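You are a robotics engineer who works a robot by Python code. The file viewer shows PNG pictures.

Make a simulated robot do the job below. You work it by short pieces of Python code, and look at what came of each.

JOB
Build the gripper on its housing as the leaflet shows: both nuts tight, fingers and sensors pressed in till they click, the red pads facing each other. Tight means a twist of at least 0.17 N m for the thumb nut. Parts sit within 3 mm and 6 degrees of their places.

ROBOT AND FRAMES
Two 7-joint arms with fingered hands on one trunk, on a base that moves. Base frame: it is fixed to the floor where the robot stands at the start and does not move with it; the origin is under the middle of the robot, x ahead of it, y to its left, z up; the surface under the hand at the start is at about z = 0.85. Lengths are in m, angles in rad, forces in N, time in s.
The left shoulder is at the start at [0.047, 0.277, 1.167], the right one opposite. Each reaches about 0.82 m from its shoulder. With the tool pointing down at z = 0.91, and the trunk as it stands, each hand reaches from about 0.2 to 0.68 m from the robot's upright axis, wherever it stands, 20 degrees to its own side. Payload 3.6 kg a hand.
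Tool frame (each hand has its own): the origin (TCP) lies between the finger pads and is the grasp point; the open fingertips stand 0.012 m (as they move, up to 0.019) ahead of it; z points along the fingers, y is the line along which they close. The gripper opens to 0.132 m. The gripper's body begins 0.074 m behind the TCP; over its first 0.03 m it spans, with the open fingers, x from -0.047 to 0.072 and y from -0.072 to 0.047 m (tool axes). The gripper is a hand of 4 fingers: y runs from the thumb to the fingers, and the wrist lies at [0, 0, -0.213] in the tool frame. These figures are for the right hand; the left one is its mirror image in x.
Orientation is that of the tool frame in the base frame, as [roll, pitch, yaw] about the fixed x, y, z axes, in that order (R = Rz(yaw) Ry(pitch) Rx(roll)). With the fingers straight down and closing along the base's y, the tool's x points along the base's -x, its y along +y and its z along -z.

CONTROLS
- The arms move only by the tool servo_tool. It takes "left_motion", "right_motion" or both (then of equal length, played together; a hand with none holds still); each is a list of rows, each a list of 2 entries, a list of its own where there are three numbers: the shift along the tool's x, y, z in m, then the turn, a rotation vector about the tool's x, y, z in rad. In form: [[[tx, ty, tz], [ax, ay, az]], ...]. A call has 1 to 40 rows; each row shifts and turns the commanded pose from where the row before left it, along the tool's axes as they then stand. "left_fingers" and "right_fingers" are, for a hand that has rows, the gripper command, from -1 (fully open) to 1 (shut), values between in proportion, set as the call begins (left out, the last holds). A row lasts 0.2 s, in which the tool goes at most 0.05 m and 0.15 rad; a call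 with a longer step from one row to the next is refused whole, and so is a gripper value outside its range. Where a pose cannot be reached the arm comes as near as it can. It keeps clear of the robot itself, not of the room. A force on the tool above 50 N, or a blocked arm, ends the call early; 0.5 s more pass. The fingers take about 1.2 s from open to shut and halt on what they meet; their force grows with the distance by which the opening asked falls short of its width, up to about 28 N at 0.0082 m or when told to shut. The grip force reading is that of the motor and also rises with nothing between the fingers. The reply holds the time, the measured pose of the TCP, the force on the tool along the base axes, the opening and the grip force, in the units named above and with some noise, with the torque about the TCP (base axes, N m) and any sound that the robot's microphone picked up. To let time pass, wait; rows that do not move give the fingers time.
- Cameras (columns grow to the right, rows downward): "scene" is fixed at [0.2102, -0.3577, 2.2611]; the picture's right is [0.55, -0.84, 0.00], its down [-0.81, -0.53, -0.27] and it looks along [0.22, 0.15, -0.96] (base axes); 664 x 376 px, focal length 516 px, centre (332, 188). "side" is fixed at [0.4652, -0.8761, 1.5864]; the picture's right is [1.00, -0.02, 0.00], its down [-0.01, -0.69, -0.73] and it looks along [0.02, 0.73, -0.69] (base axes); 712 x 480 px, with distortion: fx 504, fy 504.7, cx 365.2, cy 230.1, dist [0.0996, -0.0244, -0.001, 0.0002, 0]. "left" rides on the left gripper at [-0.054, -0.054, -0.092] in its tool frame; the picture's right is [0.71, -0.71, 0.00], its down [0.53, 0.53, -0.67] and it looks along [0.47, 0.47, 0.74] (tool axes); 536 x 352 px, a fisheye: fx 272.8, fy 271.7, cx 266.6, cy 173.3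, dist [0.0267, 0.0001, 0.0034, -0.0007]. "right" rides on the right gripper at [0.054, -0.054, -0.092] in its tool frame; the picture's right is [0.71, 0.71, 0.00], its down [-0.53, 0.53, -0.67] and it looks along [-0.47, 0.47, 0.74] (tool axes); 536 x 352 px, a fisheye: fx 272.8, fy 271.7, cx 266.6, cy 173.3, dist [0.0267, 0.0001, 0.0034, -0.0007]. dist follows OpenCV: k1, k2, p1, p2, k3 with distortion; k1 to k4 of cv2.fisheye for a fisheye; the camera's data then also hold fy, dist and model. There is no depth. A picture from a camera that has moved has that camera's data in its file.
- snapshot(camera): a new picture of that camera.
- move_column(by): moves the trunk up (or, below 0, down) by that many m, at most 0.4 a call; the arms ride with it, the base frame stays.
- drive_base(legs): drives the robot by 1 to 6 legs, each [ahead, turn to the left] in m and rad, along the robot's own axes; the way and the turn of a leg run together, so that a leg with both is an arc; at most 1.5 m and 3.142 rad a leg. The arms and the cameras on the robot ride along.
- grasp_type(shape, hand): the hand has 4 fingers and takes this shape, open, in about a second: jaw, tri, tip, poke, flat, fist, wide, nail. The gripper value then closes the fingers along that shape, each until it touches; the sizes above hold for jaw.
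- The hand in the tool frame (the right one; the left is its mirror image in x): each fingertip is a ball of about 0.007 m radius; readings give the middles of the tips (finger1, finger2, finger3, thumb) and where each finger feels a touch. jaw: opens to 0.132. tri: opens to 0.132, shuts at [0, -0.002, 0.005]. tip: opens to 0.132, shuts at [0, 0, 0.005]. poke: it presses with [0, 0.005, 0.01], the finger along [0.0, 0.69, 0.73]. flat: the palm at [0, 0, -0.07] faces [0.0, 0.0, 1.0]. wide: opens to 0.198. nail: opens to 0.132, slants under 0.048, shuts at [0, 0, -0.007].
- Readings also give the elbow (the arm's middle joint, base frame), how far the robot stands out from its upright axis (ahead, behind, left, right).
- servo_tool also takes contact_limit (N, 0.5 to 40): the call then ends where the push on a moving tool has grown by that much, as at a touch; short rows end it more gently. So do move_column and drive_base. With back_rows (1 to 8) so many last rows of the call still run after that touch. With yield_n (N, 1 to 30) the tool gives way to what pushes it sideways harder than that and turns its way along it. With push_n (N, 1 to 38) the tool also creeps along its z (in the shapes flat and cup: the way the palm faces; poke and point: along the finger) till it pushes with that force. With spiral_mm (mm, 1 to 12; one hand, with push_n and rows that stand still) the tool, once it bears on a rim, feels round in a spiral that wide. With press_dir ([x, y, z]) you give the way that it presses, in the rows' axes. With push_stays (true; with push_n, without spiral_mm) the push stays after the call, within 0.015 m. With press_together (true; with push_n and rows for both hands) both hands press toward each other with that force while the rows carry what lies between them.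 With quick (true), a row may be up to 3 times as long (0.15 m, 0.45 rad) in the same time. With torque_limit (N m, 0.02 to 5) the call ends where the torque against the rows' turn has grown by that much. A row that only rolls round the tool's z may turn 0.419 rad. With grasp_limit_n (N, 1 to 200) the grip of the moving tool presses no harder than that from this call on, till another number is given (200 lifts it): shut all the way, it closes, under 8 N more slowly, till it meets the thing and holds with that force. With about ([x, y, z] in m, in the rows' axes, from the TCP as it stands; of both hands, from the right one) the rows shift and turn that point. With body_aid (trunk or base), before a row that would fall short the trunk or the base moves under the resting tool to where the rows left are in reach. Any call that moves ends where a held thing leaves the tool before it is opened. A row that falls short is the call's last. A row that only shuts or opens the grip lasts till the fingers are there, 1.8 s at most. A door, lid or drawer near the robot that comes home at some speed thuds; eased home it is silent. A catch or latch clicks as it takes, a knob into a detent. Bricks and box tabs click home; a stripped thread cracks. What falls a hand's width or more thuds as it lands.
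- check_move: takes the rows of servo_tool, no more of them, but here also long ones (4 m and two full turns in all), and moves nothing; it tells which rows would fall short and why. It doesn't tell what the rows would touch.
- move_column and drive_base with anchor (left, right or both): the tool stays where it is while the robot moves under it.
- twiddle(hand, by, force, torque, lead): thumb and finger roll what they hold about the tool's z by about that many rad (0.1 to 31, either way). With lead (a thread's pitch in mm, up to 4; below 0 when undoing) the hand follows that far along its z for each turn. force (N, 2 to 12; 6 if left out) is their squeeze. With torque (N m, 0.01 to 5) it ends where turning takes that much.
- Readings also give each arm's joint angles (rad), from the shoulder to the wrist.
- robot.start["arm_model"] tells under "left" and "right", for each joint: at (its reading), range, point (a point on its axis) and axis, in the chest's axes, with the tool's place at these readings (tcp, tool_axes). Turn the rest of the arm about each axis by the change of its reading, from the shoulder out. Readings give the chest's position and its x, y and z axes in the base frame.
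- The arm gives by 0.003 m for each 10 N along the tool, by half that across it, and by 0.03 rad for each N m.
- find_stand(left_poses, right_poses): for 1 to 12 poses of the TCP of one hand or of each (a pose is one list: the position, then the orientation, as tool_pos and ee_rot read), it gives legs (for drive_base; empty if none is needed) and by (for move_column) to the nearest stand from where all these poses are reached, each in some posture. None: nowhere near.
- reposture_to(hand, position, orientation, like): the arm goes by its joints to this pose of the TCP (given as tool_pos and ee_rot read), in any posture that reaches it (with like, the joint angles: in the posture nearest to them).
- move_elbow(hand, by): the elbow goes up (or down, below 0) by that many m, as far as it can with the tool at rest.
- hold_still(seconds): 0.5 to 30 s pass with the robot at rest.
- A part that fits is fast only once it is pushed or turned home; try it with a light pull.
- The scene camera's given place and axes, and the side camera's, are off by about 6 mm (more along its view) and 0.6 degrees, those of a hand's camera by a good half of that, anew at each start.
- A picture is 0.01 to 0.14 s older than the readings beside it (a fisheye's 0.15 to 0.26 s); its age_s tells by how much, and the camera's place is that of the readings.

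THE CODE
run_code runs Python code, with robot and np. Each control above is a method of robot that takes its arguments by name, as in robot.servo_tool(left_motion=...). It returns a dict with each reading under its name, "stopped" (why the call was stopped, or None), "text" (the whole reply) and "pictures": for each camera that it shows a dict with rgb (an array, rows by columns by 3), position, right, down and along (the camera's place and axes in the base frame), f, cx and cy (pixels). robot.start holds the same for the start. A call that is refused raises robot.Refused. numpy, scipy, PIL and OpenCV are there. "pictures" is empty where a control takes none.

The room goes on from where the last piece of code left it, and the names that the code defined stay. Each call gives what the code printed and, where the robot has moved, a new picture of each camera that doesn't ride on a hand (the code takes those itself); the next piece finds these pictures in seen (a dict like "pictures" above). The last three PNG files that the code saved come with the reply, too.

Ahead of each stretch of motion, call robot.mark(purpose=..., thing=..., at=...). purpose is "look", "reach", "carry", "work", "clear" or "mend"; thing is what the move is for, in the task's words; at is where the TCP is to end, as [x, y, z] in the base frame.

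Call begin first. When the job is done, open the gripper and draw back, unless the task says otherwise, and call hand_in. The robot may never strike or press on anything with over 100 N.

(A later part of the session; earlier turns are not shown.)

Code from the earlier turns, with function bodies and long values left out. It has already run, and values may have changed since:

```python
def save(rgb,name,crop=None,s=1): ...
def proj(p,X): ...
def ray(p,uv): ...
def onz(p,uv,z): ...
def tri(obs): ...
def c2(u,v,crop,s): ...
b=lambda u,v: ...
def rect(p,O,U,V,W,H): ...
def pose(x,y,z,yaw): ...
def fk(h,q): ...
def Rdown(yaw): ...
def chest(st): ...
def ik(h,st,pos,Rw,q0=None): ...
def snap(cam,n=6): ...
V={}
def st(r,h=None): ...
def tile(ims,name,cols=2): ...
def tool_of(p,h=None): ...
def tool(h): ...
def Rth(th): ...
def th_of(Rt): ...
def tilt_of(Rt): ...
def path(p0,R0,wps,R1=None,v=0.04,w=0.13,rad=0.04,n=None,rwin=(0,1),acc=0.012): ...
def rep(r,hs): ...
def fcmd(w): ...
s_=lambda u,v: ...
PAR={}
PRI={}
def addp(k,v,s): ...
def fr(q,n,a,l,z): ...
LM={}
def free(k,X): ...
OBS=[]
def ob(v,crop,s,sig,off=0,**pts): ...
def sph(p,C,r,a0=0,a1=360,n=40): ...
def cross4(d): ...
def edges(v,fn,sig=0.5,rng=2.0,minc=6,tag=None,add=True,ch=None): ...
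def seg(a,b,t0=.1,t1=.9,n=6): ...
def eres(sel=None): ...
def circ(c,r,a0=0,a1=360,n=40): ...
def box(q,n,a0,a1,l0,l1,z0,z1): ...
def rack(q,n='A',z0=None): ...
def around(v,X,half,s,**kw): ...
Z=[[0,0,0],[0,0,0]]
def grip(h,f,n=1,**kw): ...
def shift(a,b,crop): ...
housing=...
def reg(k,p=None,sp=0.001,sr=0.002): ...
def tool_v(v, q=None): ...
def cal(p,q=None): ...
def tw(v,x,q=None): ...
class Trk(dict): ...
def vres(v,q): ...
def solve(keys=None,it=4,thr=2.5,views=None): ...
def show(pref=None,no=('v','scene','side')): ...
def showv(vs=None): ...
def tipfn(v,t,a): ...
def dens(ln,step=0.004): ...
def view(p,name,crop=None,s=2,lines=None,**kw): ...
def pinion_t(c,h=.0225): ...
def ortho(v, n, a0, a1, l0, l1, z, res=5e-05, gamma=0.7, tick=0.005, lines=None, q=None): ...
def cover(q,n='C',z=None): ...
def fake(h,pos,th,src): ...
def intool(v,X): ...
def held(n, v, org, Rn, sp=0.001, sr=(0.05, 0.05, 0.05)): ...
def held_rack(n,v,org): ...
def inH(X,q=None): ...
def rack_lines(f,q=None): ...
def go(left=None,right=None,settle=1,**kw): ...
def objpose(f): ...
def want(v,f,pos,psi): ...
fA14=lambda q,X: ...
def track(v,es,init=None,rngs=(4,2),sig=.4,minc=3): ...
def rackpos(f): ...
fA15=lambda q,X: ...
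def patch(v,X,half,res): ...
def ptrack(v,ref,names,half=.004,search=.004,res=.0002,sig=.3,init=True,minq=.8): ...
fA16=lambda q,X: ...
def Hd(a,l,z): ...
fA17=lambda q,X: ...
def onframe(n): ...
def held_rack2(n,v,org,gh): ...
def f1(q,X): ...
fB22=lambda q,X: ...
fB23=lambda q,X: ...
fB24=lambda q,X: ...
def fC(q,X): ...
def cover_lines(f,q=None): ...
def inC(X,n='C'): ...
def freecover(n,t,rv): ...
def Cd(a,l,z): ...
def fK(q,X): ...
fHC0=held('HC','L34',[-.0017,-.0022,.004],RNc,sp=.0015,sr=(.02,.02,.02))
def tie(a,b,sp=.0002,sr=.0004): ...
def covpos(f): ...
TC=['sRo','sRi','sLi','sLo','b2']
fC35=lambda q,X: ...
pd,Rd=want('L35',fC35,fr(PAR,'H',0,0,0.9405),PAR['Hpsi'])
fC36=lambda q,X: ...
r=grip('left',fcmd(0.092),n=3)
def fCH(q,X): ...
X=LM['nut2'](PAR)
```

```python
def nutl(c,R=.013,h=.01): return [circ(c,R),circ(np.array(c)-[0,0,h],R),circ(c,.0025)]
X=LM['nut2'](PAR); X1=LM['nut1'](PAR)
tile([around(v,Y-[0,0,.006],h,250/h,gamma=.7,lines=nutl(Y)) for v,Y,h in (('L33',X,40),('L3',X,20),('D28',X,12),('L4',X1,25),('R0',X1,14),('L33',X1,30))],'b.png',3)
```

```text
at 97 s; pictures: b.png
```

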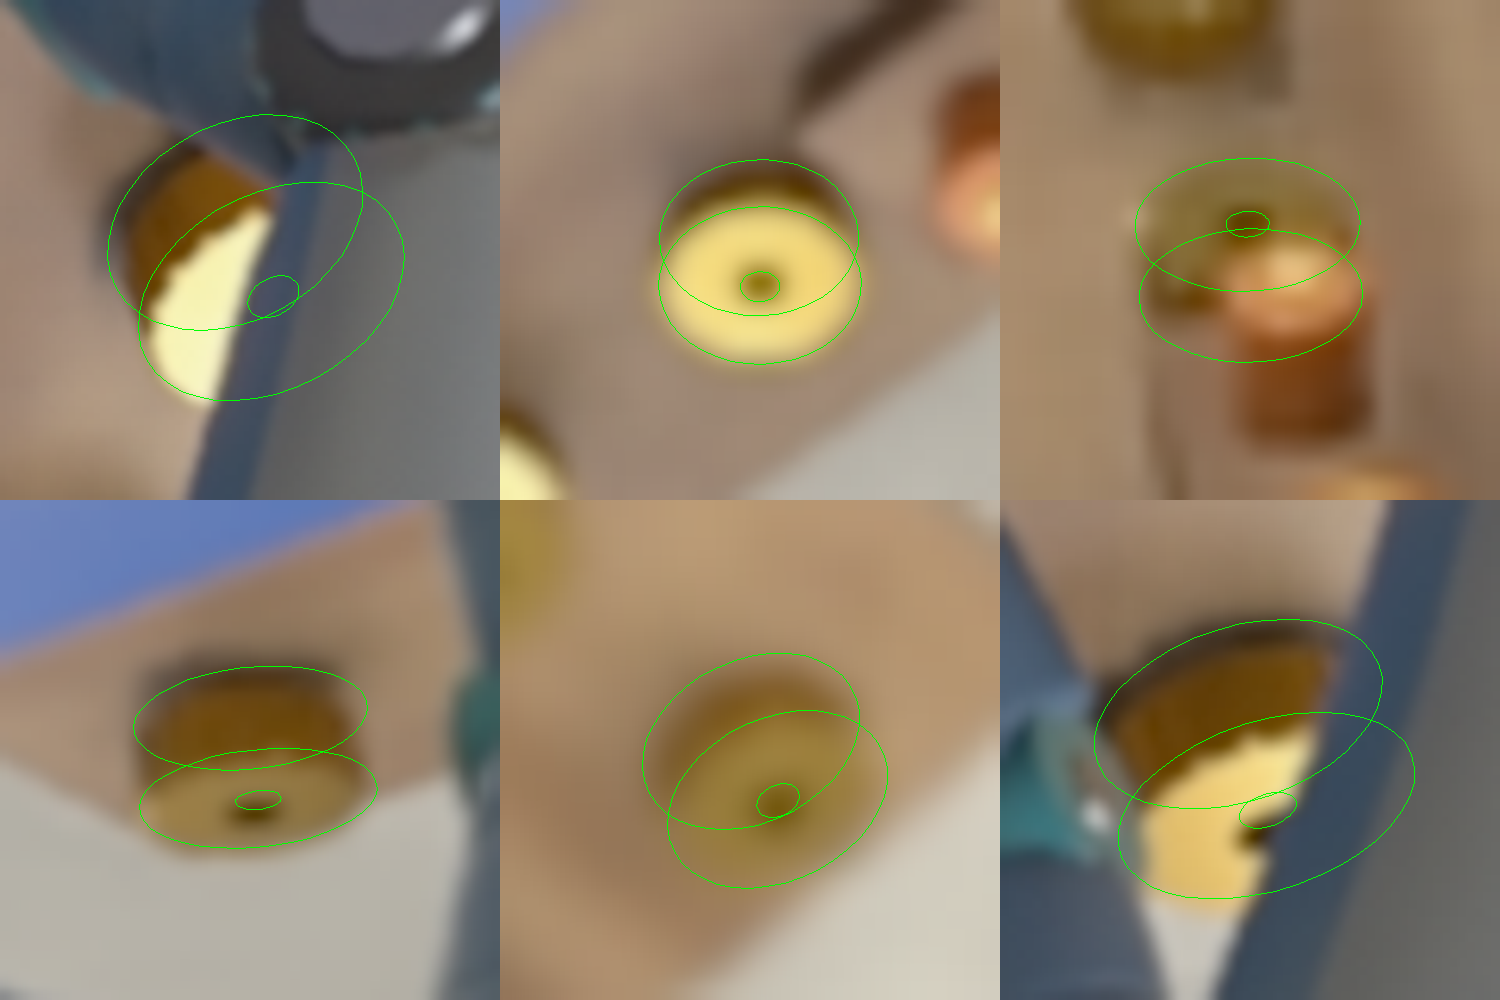

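```python
pl=tool('left')[0]; N2=LM['nut2'](PAR)+[-.001,0,0]; T1=np.r_[N2[:2],0.905]
sp=dict(wps=[[pl[0],pl[1],0.985],[T1[0],T1[1],0.975],T1],R=Rth(np.radians(78)),rad=0.035,rwin=(.1,.88),w=0.14,f=fcmd(0.044))
c=go(left=sp,check=True); print(c)
if c.startswith('every row'):
    robot.mark(purpose='reach',thing='first thumb nut',at=[N2[0],N2[1],0.8705])
    r=robot.grasp_type(shape='tip',hand='left'); print(r['left_fingertips'])
    r=go(left=sp,settle=3); print(r['left_joint angles'])
    reg('L38',snap('left'),sp=.0012)
    view(cal(V['L38']),'a.png',s=3,gamma=.8,lines=nutl(LM['nut2'](PAR))+nutl(LM['nut1'](PAR)))
```

```text
left hand would fall short: row 16 (row 16: joint 4, 6 at its end (1 is at the shoulder); short by 0.008 m and 0.035 rad; another posture of the arm reaches the last pose; with body_aid the robot looks for a place from which the rows are in reach)
left fingertips at the last pose, as now bent (base frame): [[0.426, 0.173, 0.898], [0.363, 0.132, 0.898], [0.405, 0.07, 0.898], [0.466, 0.11, 0.898]]
at 97 s; pictures: scene, side
```

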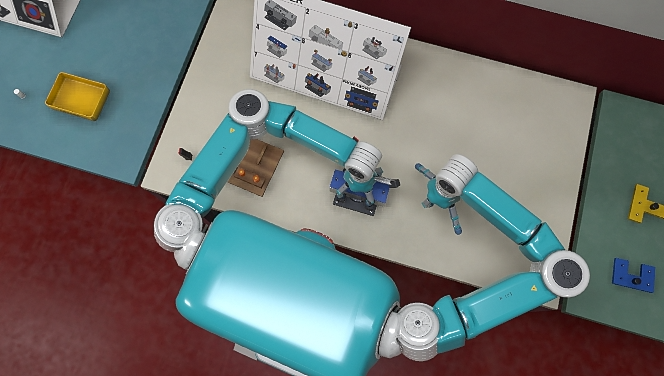

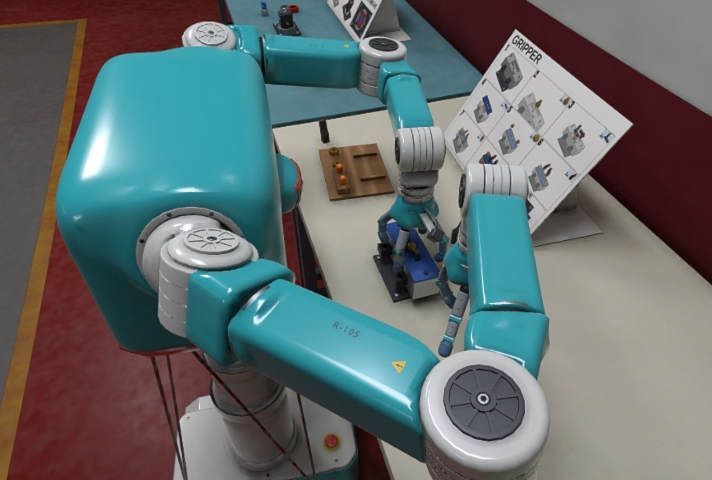

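```python
print(r['trunk travel left (down, up)'],r['chest position'],r['robot x, y, heading'],r['left_joint angles'],r['right_joint angles'])
qL=np.array(r['left_joint angles']); qR=np.array(r['right_joint angles']); bx,by,bh=r['robot x, y, heading']
LP={'n2':(.417,.121,.87,78),'n2up':(.417,.121,.95,78),'n1':(.408,.175,.87,62),'n1up':(.408,.175,.95,62),'s1':(.424,.082,.89,62),'s1up':(.424,.082,.95,62),'s2up':(.432,.037,.95,62),'fL':(.385,.245,.885,100),'fLup':(.385,.245,.96,100),'studR':(.581,-.281,.935,62),'studRup':(.581,-.281,.97,62),'sockR':(.537,-.267,.92,17),'postL':(.555,-.192,1.0,-73)}
for dz in (0,.1):
    out=[]
    for k,(x,y,z,t) in LP.items():
        q,e=ik('left',(bx,by,bh,dz),[x,y,z],Rth(np.radians(t)),qL); out.append('%s %.3f(%.2f,%.2f,%.2f)'%(k,e,q[3],q[5],q[6]))
    print(dz,out)
    out=[]
    for k,(x,y,z,t) in {'fR':(.67,-.13,.885,10),'fRup':(.67,-.13,.98,10),'post':(.57,-.243,.96,107)}.items():
        q,e=ik('right',(bx,by,bh,dz),[x,y,z],Rth(np.radians(t)),qR); out.append('%s %.3f(%.2f,%.2f,%.2f)'%(k,e,q[3],q[5],q[6]))
    print(out)
for zz in (0.94,0.93):
    sp=dict(wps=[[pl[0],pl[1],0.975],[0.50,-0.03,0.965],[T1[0],T1[1],zz],T1,[T1[0],T1[1],.87]],R=Rth(np.radians(78)),rad=0.035,rwin=(.1,.8),w=0.14,f=fcmd(0.044))
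    print(go(left=sp,check=True)[:200])
```

```text
[-0.429, 0.246] [0.2128, -0.2471, 1.1522] [0.2066, -0.2433, 0.18] [1.478, 0.302, -1.265, 1.71, -1.688, 1.585, -0.564] [1.358, 1.169, -1.117, 2.14, 1.686, -1.6, -1.21]
0 ['n2 0.000(2.51,1.27,0.86)', 'n2up 0.009(2.51,2.01,0.80)', 'n1 0.000(2.45,1.12,0.36)', 'n1up 0.000(2.50,1.26,0.25)', 's1 0.003(2.51,2.01,0.56)', 's1up 0.037(2.51,2.01,0.69)', 's2up 0.031(2.51,2.01,0.88)', 'fL 0.000(2.36,1.03,0.67)', 'fLup 0.000(2.39,1.23,0.57)', 'studR 0.000(1.42,1.55,0.95)', 'studRup 0.000(1.42,1.64,0.95)', 'sockR 0.000(1.64,1.52,0.33)', 'postL 0.000(1.79,1.69,-1.32)']
['fR 0.000(1.18,-1.50,-0.33)', 'fRup 0.000(1.21,-1.61,-0.31)', 'post 0.000(1.99,-1.57,-1.61)']
0.1 ['n2 0.000(2.33,1.25,0.83)', 'n2up 0.000(2.48,1.27,0.87)', 'n1 0.000(2.29,1.04,0.43)', 'n1up 0.000(2.43,1.10,0.38)', 's1 0.000(2.39,1.38,0.67)', 's1up 0.000(2.50,1.40,0.72)', 's2up 0.000(2.48,1.54,0.85)', 'fL 0.000(2.23,0.86,0.83)', 'fLup 0.000(2.34,0.97,0.71)', 'studR 0.000(1.33,1.55,0.88)', 'studRup 0.000(1.37,1.61,0.91)', 'sockR 0.000(1.55,1.46,0.27)', 'postL 0.000(1.78,1.54,-1.33)']
['fR 0.000(1.02,-1.32,-0.40)', 'fRup 0.000(1.18,-1.49,-0.33)', 'post 0.000(1.94,-1.34,-1.60)']
left hand would fall short: row 18 (row 18: joint 4, 6 at its end (1 is at the shoulder); short by 0.011 m and 0.017 rad; another posture of the arm reaches the last pose; with body_aid the robot look
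every row is in reach
left fingertips at the last pose, as now bent (base frame): [[0.426, 0.173, 0.863], [0.363, 0.132, 0.863], [0.404, 0.07, 0.863], [0.466, 0.11, 0.863]]
at 97 s; pictures: scene, side
```

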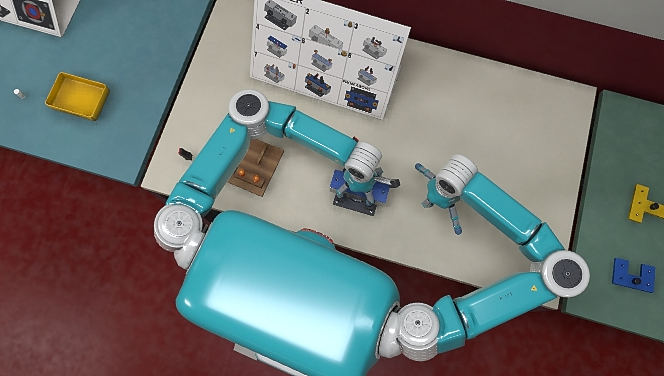

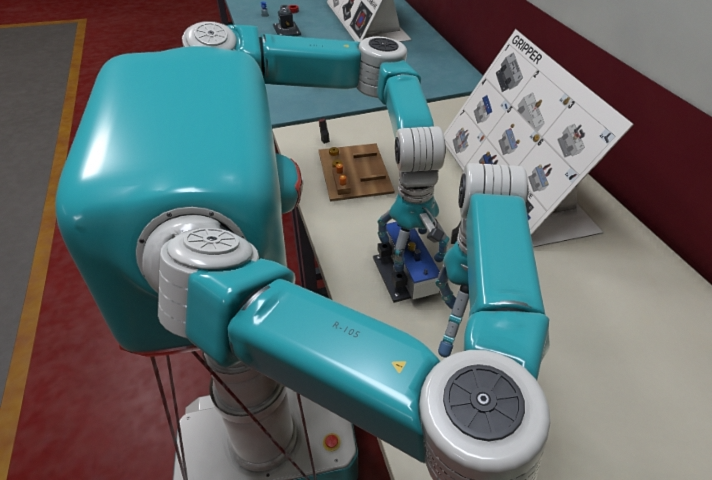

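```python
robot.mark(purpose='reach',thing='first thumb nut',at=[N2[0],N2[1],0.8705])
r=robot.move_column(by=0.13); rep(r,['left','right']); print(r['chest position'])
r=robot.grasp_type(shape='tip',hand='left'); print(r['left_fingertips'])
pl=tool('left')[0]
sp=dict(wps=[[T1[0],T1[1],0.95],T1],R=Rth(np.radians(78)),rad=0.04,rwin=(0,.88),w=0.14,f=fcmd(0.044))
c=go(left=sp,check=True); print(c)
if c.startswith('every row'):
    r=go(left=sp,settle=3); print(r['left_joint angles'])
    reg('L38',snap('left'),sp=.0012)
    view(cal(V['L38']),'a.png',s=3,gamma=.8,lines=nutl(LM['nut2'](PAR))+nutl(LM['nut1'](PAR)))
```

```text
t 99.1 stopped: None
   left [ 0.5622 -0.2163  1.0514] th -28.15 tilt [ 0.004  -0.0055] F [0.1, 0.4, -0.3] M [-0.01, 0.0, 0.02] w 0.0898 g 0.0
   right [ 0.6205 -0.4096  1.1193] th 61.90 tilt [-0.0076 -0.0033] F [0.3, 0.2, -0.7] M [-0.02, -0.03, 0.01] w 0.0183 g 0.0
[0.208, -0.2478, 1.2831]
[[-0.0917, -0.0002, -0.0056], [-0.0002, 0.0719, 0.005], [0.0937, -0.0001, -0.0067], [0.0003, -0.0714, 0.0055]]
every row is in reach
left fingertips at the last pose, as now bent (base frame): [[0.436, 0.211, 0.911], [0.346, 0.136, 0.9], [0.397, 0.029, 0.912], [0.487, 0.106, 0.899]]
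t 104.6 stopped: None
   ["left joints allow a turn about the tool's z of: [4.363, -2.269]"]
   left [0.416  0.1214 0.9045] th 77.90 tilt [-0.0006  0.0006] F [-0.4, 0.0, -0.2] M [-0.01, 0.01, 0.05] w 0.0436 g 0.0
[0.831, 1.353, -1.449, 2.321, -2.108, 1.15, 0.874]
at 105 s; pictures: scene, side, a.png
```

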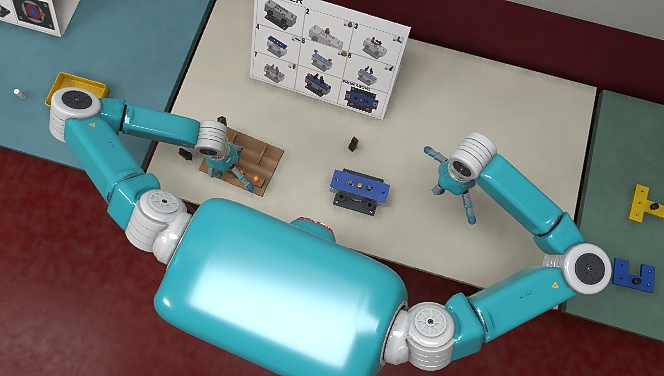

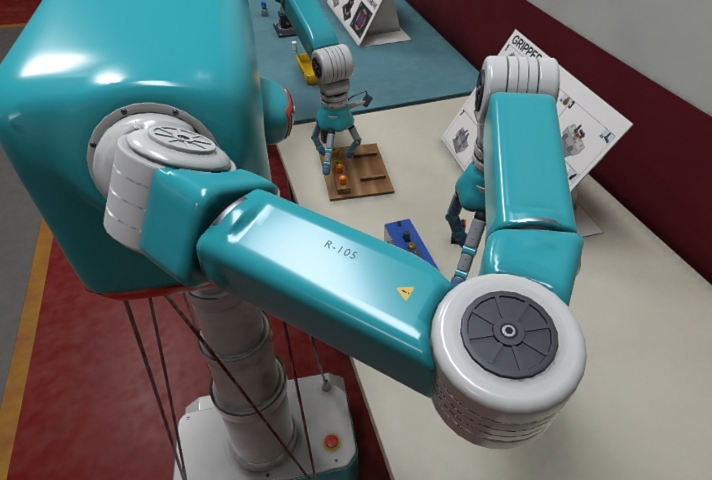

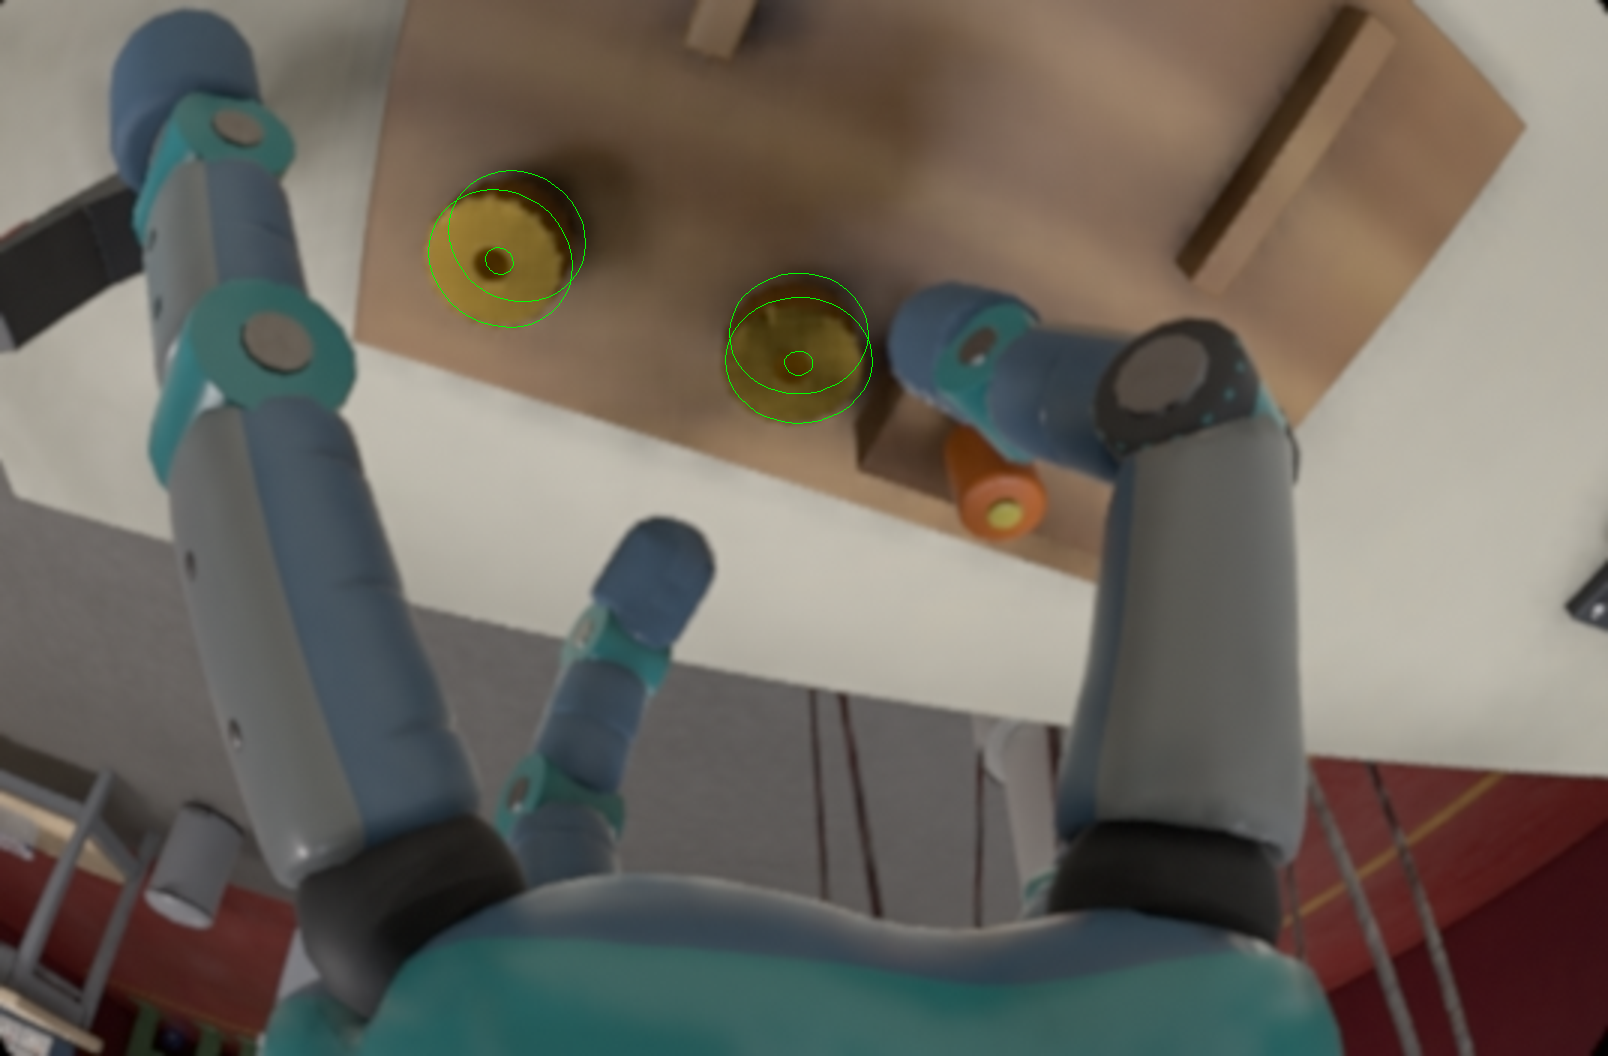

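```python
free('n2',LM['nut2'](PAR)); free('n1',LM['nut1'](PAR)); addp('nR',.0125,.001); addp('nh',.009,.002)
for k in ('n1','n2'): PRI[k+'_z']=(0.8704,.001)
ob('L38',(0,0),3,.6,n2=(795,366),n1=(493,264))
ks=['n1_x','n1_y','n1_z','n2_x','n2_y','n2_z','nR']
solve(keys=ks,views=['L38'])
edges('L38',lambda q,p:circ(LM['n1'](q),q['nR'],100,300,14),sig=.6,rng=2.5,tag='rim',minc=2)
edges('L38',lambda q,p:circ(LM['n2'](q),q['nR'],120,310,14),sig=.6,rng=2.5,tag='rim',minc=1.5)
solve(keys=ks,views=['L38']); show(('n1','n2','nR')); eres(['L38'])
pd=LM['n2'](PAR)+[0,0,0.0003]
r=go(left=dict(view='L38',wps=[pd+[0,0,.02],pd],R=Rth(np.radians(78)),v=0.01,rad=.005),settle=3)
reg('L39',snap('left'),sp=.0012)
nl=lambda k:nutl(LM[k](PAR),PAR['nR'],PAR['nh'])
tile([around('L39',LM['n2'](PAR),70,6,gamma=.6,lines=nl('n2')),around('L39',LM['n2'](PAR),70,6,gamma=.6,grid=10),around('L38',LM['n2'](PAR),35,12,gamma=.6,lines=nl('n2')),around('L38',LM['n1'](PAR),35,12,gamma=.6,lines=nl('n1'))],'a.png')
```

```text
rms 0.00
rms 0.60
n2_x 416.3±0.5; n2_y 121.9±0.4; n2_z 870.6±0.9; n1_x 406.7±0.6; n1_y 176.5±0.2; n1_z 870.2±0.9; nR 12.4±0.1
L38 rim [-0.1  0.1  0.1  0.2 -0.2  0.1  0.6 -0.1 -0.7 -0.1  0.3 -0.4  0.9  0.2]
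L38 rim [-0.3  0.1 -0.5  0.1  0.1 -0.1 -0.3  0.   0.4  0.  -0.3  0.1  0.2 -0. ]
t 106.3 stopped: None
   ["left joints allow a turn about the tool's z of: [4.538, -2.269]"]
   left [0.4158 0.1209 0.8719] th 77.94 tilt [ 0.0002 -0.0001] F [0.3, 0.3, -0.2] M [0.03, -0.02, -0.01] w 0.0436 g 0.2
at 106 s; pictures: scene, side, a.png
```

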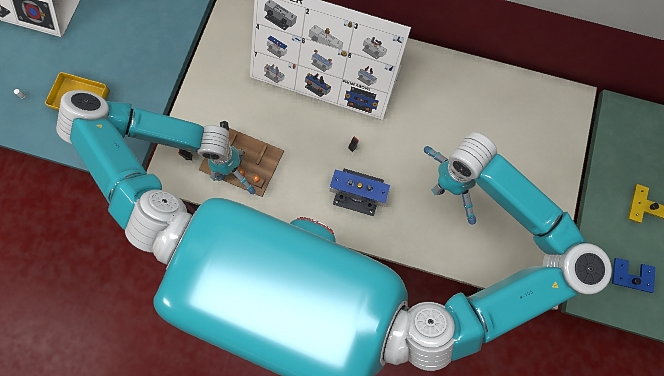

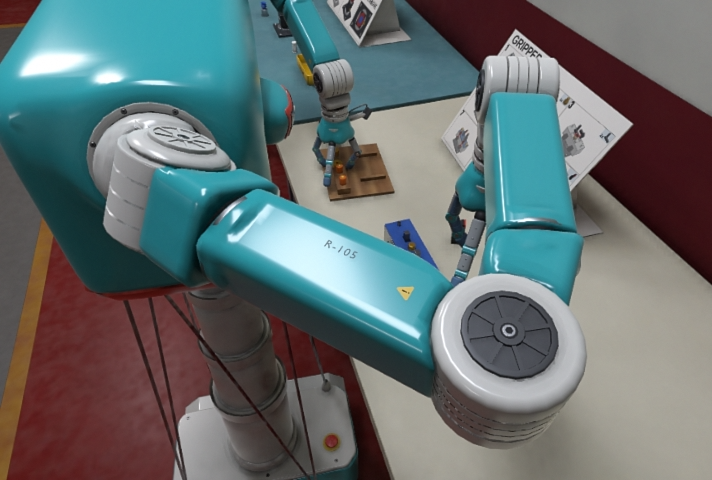

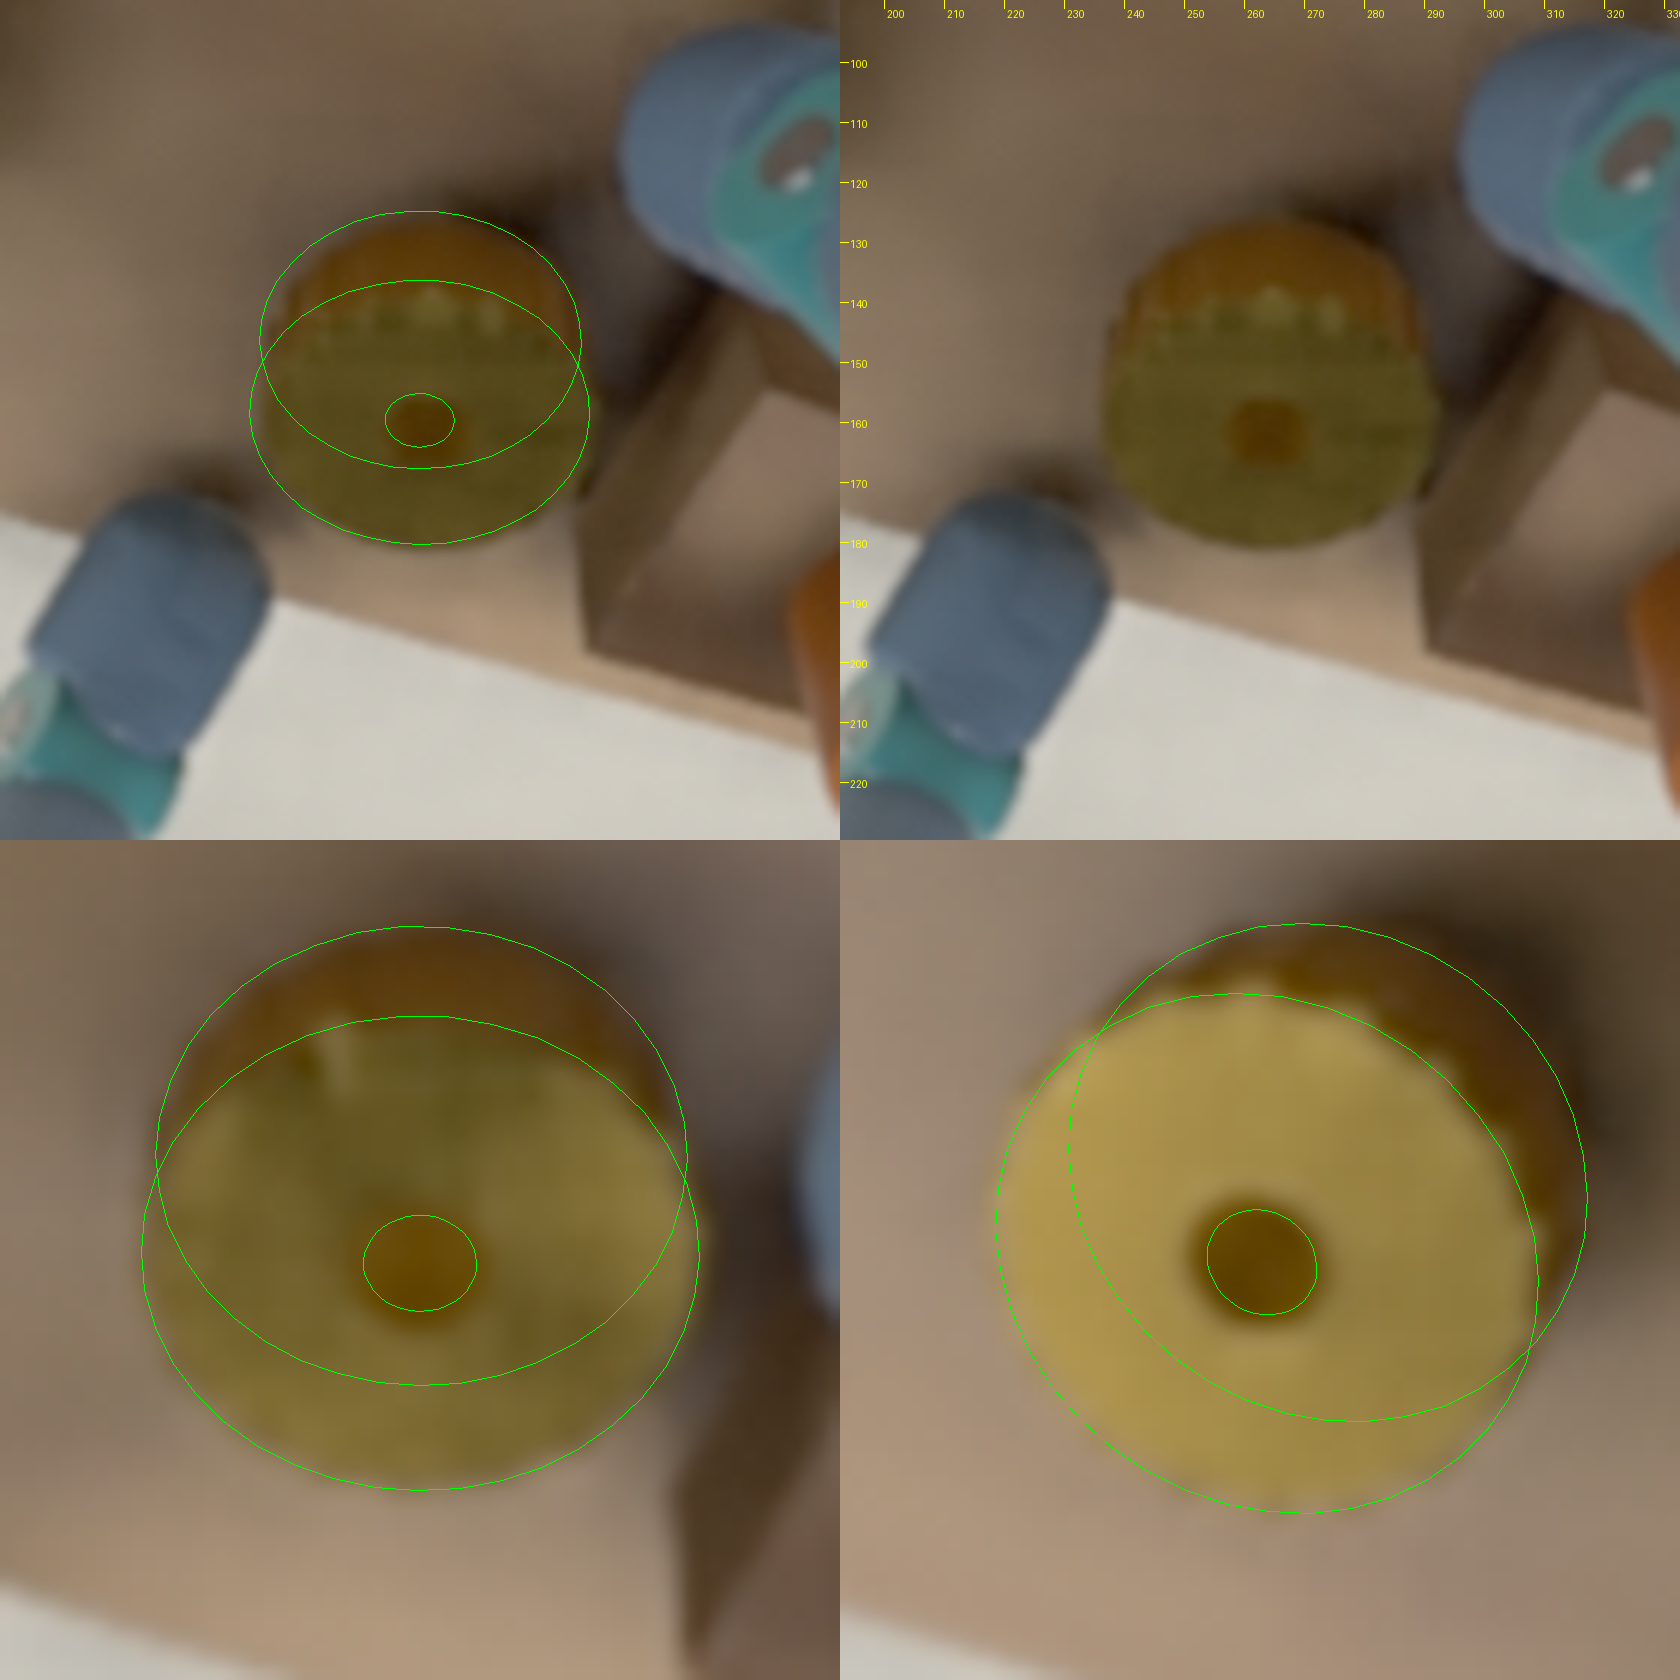

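```python
OBS.append(('L39','n2',np.array([263.9,161.4]),.4))
solve(keys=[k for k in PAR if k.startswith('vL39_')],views=['L39'])
edges('L39',lambda q,p:circ(LM['n2'](q),q['nR'],130,290,14),sig=.6,rng=2,tag='rim',minc=1.5)
solve(keys=ks+[k for k in PAR if k.startswith(('vL39_','vL38_'))],views=['L38','L39']); show(('n1','n2','nR')); showv(['L38','L39'])
o=intool('L39',LM['n2'](PAR)); print(o)
if abs(o[0])<.0012 and abs(o[2])<.0015:
    r=grip('left',fcmd(0.020),n=2)
    reg('L40',snap('left'),sp=.0012)
    for k in ('t0','t1','t2','r0','r1','r2'): PAR['vL40_'+k]=PAR['vL39_'+k]
    around('L40',LM['n2'](PAR),70,6,gamma=.6,lines=nl('n2')).save('a.png')
```

```text
rms 0.08
rms 0.54
n2_x 416.0±1.1; n2_y 121.3±1.0; n2_z 870.5±0.9; n1_x 406.5±1.2; n1_y 175.9±0.9; n1_z 870.3±0.9; nR 12.3±0.1
L38 [-0.3 -0.5 -0.1 -0.   0.  -0. ]
L39 [ 0.3  0.5  0.2 -0.   0.1  0. ]
[0.0002 0.     0.0016]
at 106 s; pictures: none, as the robot has not moved
```

```python
r=robot.servo_tool(left_motion=[[[0,0,.0012],[0,0,0]]]+[Z]*4,left_fingers=fcmd(0.020)); rep(r,['left']); print(r['left_fingertips'],r.get('left_touch'))
reg('L40',snap('left'),sp=.0012)
around('L40',LM['n2'](PAR),70,6,gamma=.6,grid=10).save('a.png')
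```

```text
t 107.8 stopped: None
   ["left joints allow a turn about the tool's z of: [4.538, -2.269]"]
   left [0.4162 0.1208 0.8703] th 77.96 tilt [-0.0001 -0.0023] F [0.0, 0.0, -0.6] M [-0.02, 0.0, 0.01] w 0.0262 g 24.6
[[-0.0861, 0.0001, -0.0013], [-0.0006, 0.0141, 0.0013], [0.083, 0.0002, 0.0013], [0.001, -0.0157, 0.0031]] [None, [0.0, 0.0102, 0.0032], None, [0.0005, -0.0127, 0.0029]]
at 108 s; pictures: scene, side, a.png
```

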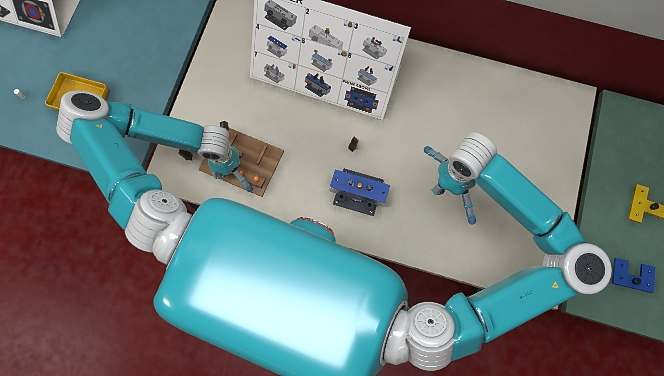

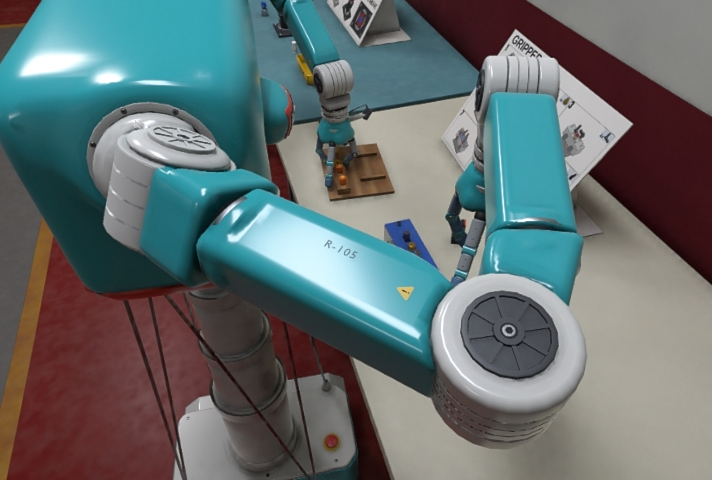

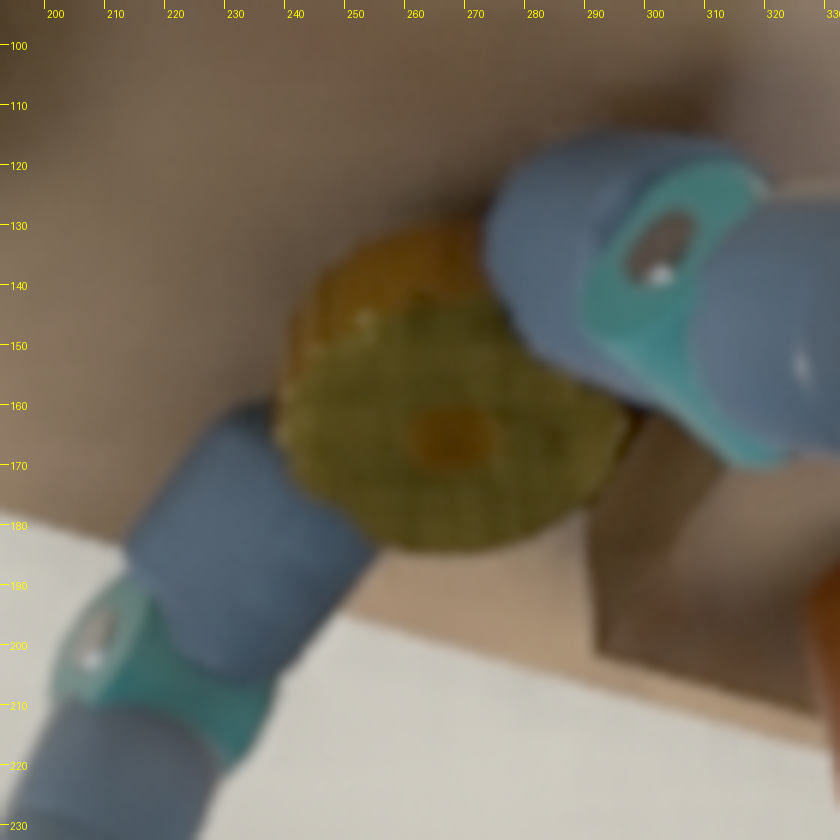

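```python
r=robot.servo_tool(left_motion=[Z]*4,grasp_limit_n=9); rep(r,['left']); print(r['left_fingertips'],r.get('left_touch'))
reg('L41',snap('left'),sp=.0012)
around('L41',LM['n2'](PAR),70,6,gamma=.6,grid=10).save('a.png')
```

```text
t 108.9 stopped: None
   ["left joints allow a turn about the tool's z of: [4.538, -2.269]"]
   left [0.4163 0.1208 0.8706] th 77.96 tilt [ 0.0001 -0.0022] F [-0.7, -0.9, 0.8] M [-0.01, 0.0, -0.01] w 0.026 g 9.3
[[-0.084, -0.0001, -0.0002], [0.0003, 0.0134, 0.0026], [0.0749, 0.0002, 0.0035], [-0.0004, -0.0168, 0.0035]] [None, [-0.001, 0.0095, 0.0025], None, [0.0002, -0.0119, 0.0035]]
at 109 s; pictures: scene, side, a.png
```

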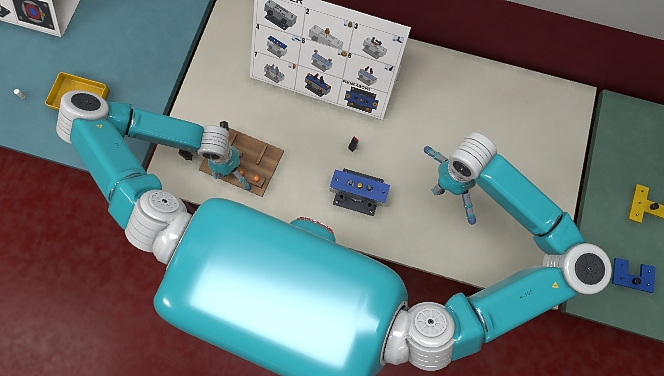

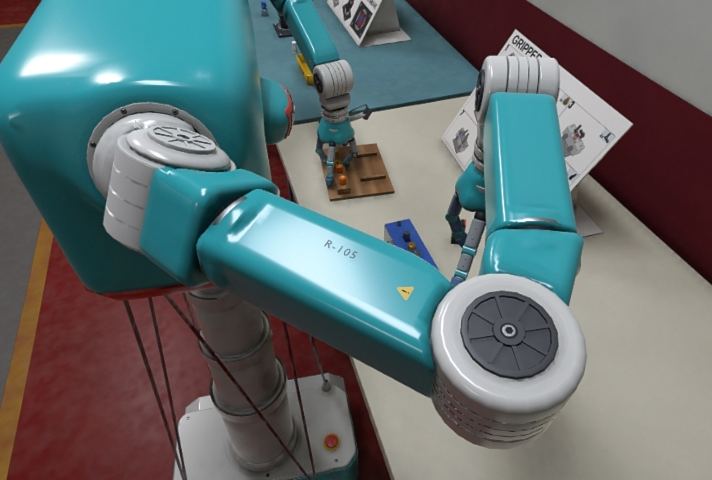

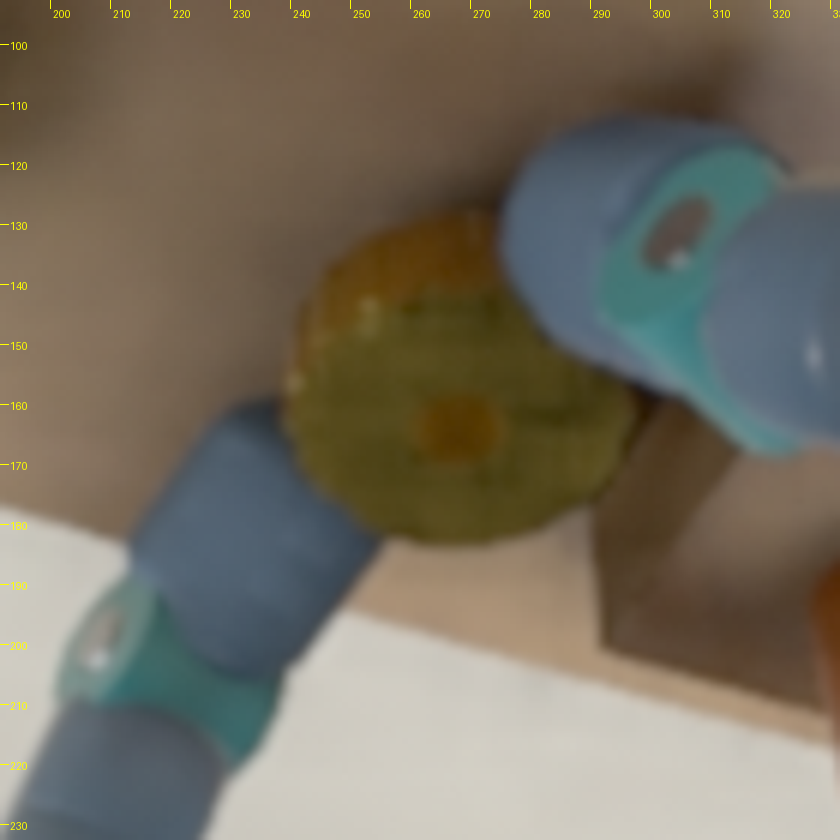

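```python
pl=tool('left')[0]; Rd=Rth(PAR['Hpsi']+np.pi/4); T1=fr(PAR,'H',0,PAR['ds'],0.954)-Rd@np.array([0,-.0016,0])
sp=dict(wps=[[pl[0],pl[1],0.94],[T1[0],T1[1],0.975],T1],R=Rd,rad=0.04,rwin=(.15,.85),v=0.035)
c=go(left=sp,check=True); print(c)
if c.startswith('every row'):
    robot.mark(purpose='carry',thing='first thumb nut',at=list(fr(PAR,'H',0,PAR['ds'],0.942)))
    r=go(left=sp,settle=3); print(r['left_fingertips'],r.get('left_touch'))
    reg('L42',snap('left'),sp=.0012); reg('R42',snap('right'),sp=.0012)
    view(cal(V['L42']),'a.png',s=3,gamma=.7,lines=cover_lines(fCH)+[circ(LM['studL'](PAR),.0025)]); around('R42',LM['studL'](PAR),50,9,gamma=.7,lines=cover_lines(fCH)).save('b.png')
```

```text
every row is in reach
left fingertips at the last pose, as now bent (base frame): [[0.583, -0.079, 0.953], [0.531, -0.146, 0.95], [0.508, -0.219, 0.949], [0.558, -0.161, 0.95]]
t 112.4 stopped: None
   ["left joints allow a turn about the tool's z of: [4.014, -2.269]"]
   left [ 0.5441 -0.15    0.9532] th 62.08 tilt [0.0015 0.0032] F [-0.5, 0.1, -1.0] M [0.03, 0.03, -0.04] w 0.0239 g 8.8
[[-0.084, -0.0001, -0.0002], [0.0003, 0.0134, 0.0026], [0.0749, 0.0002, 0.0035], [-0.0004, -0.0172, 0.004]] [None, [-0.0002, 0.0101, 0.0044], None, [0.001, -0.0119, 0.0035]]
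at 112 s; pictures: scene, side, a.png, b.png
```

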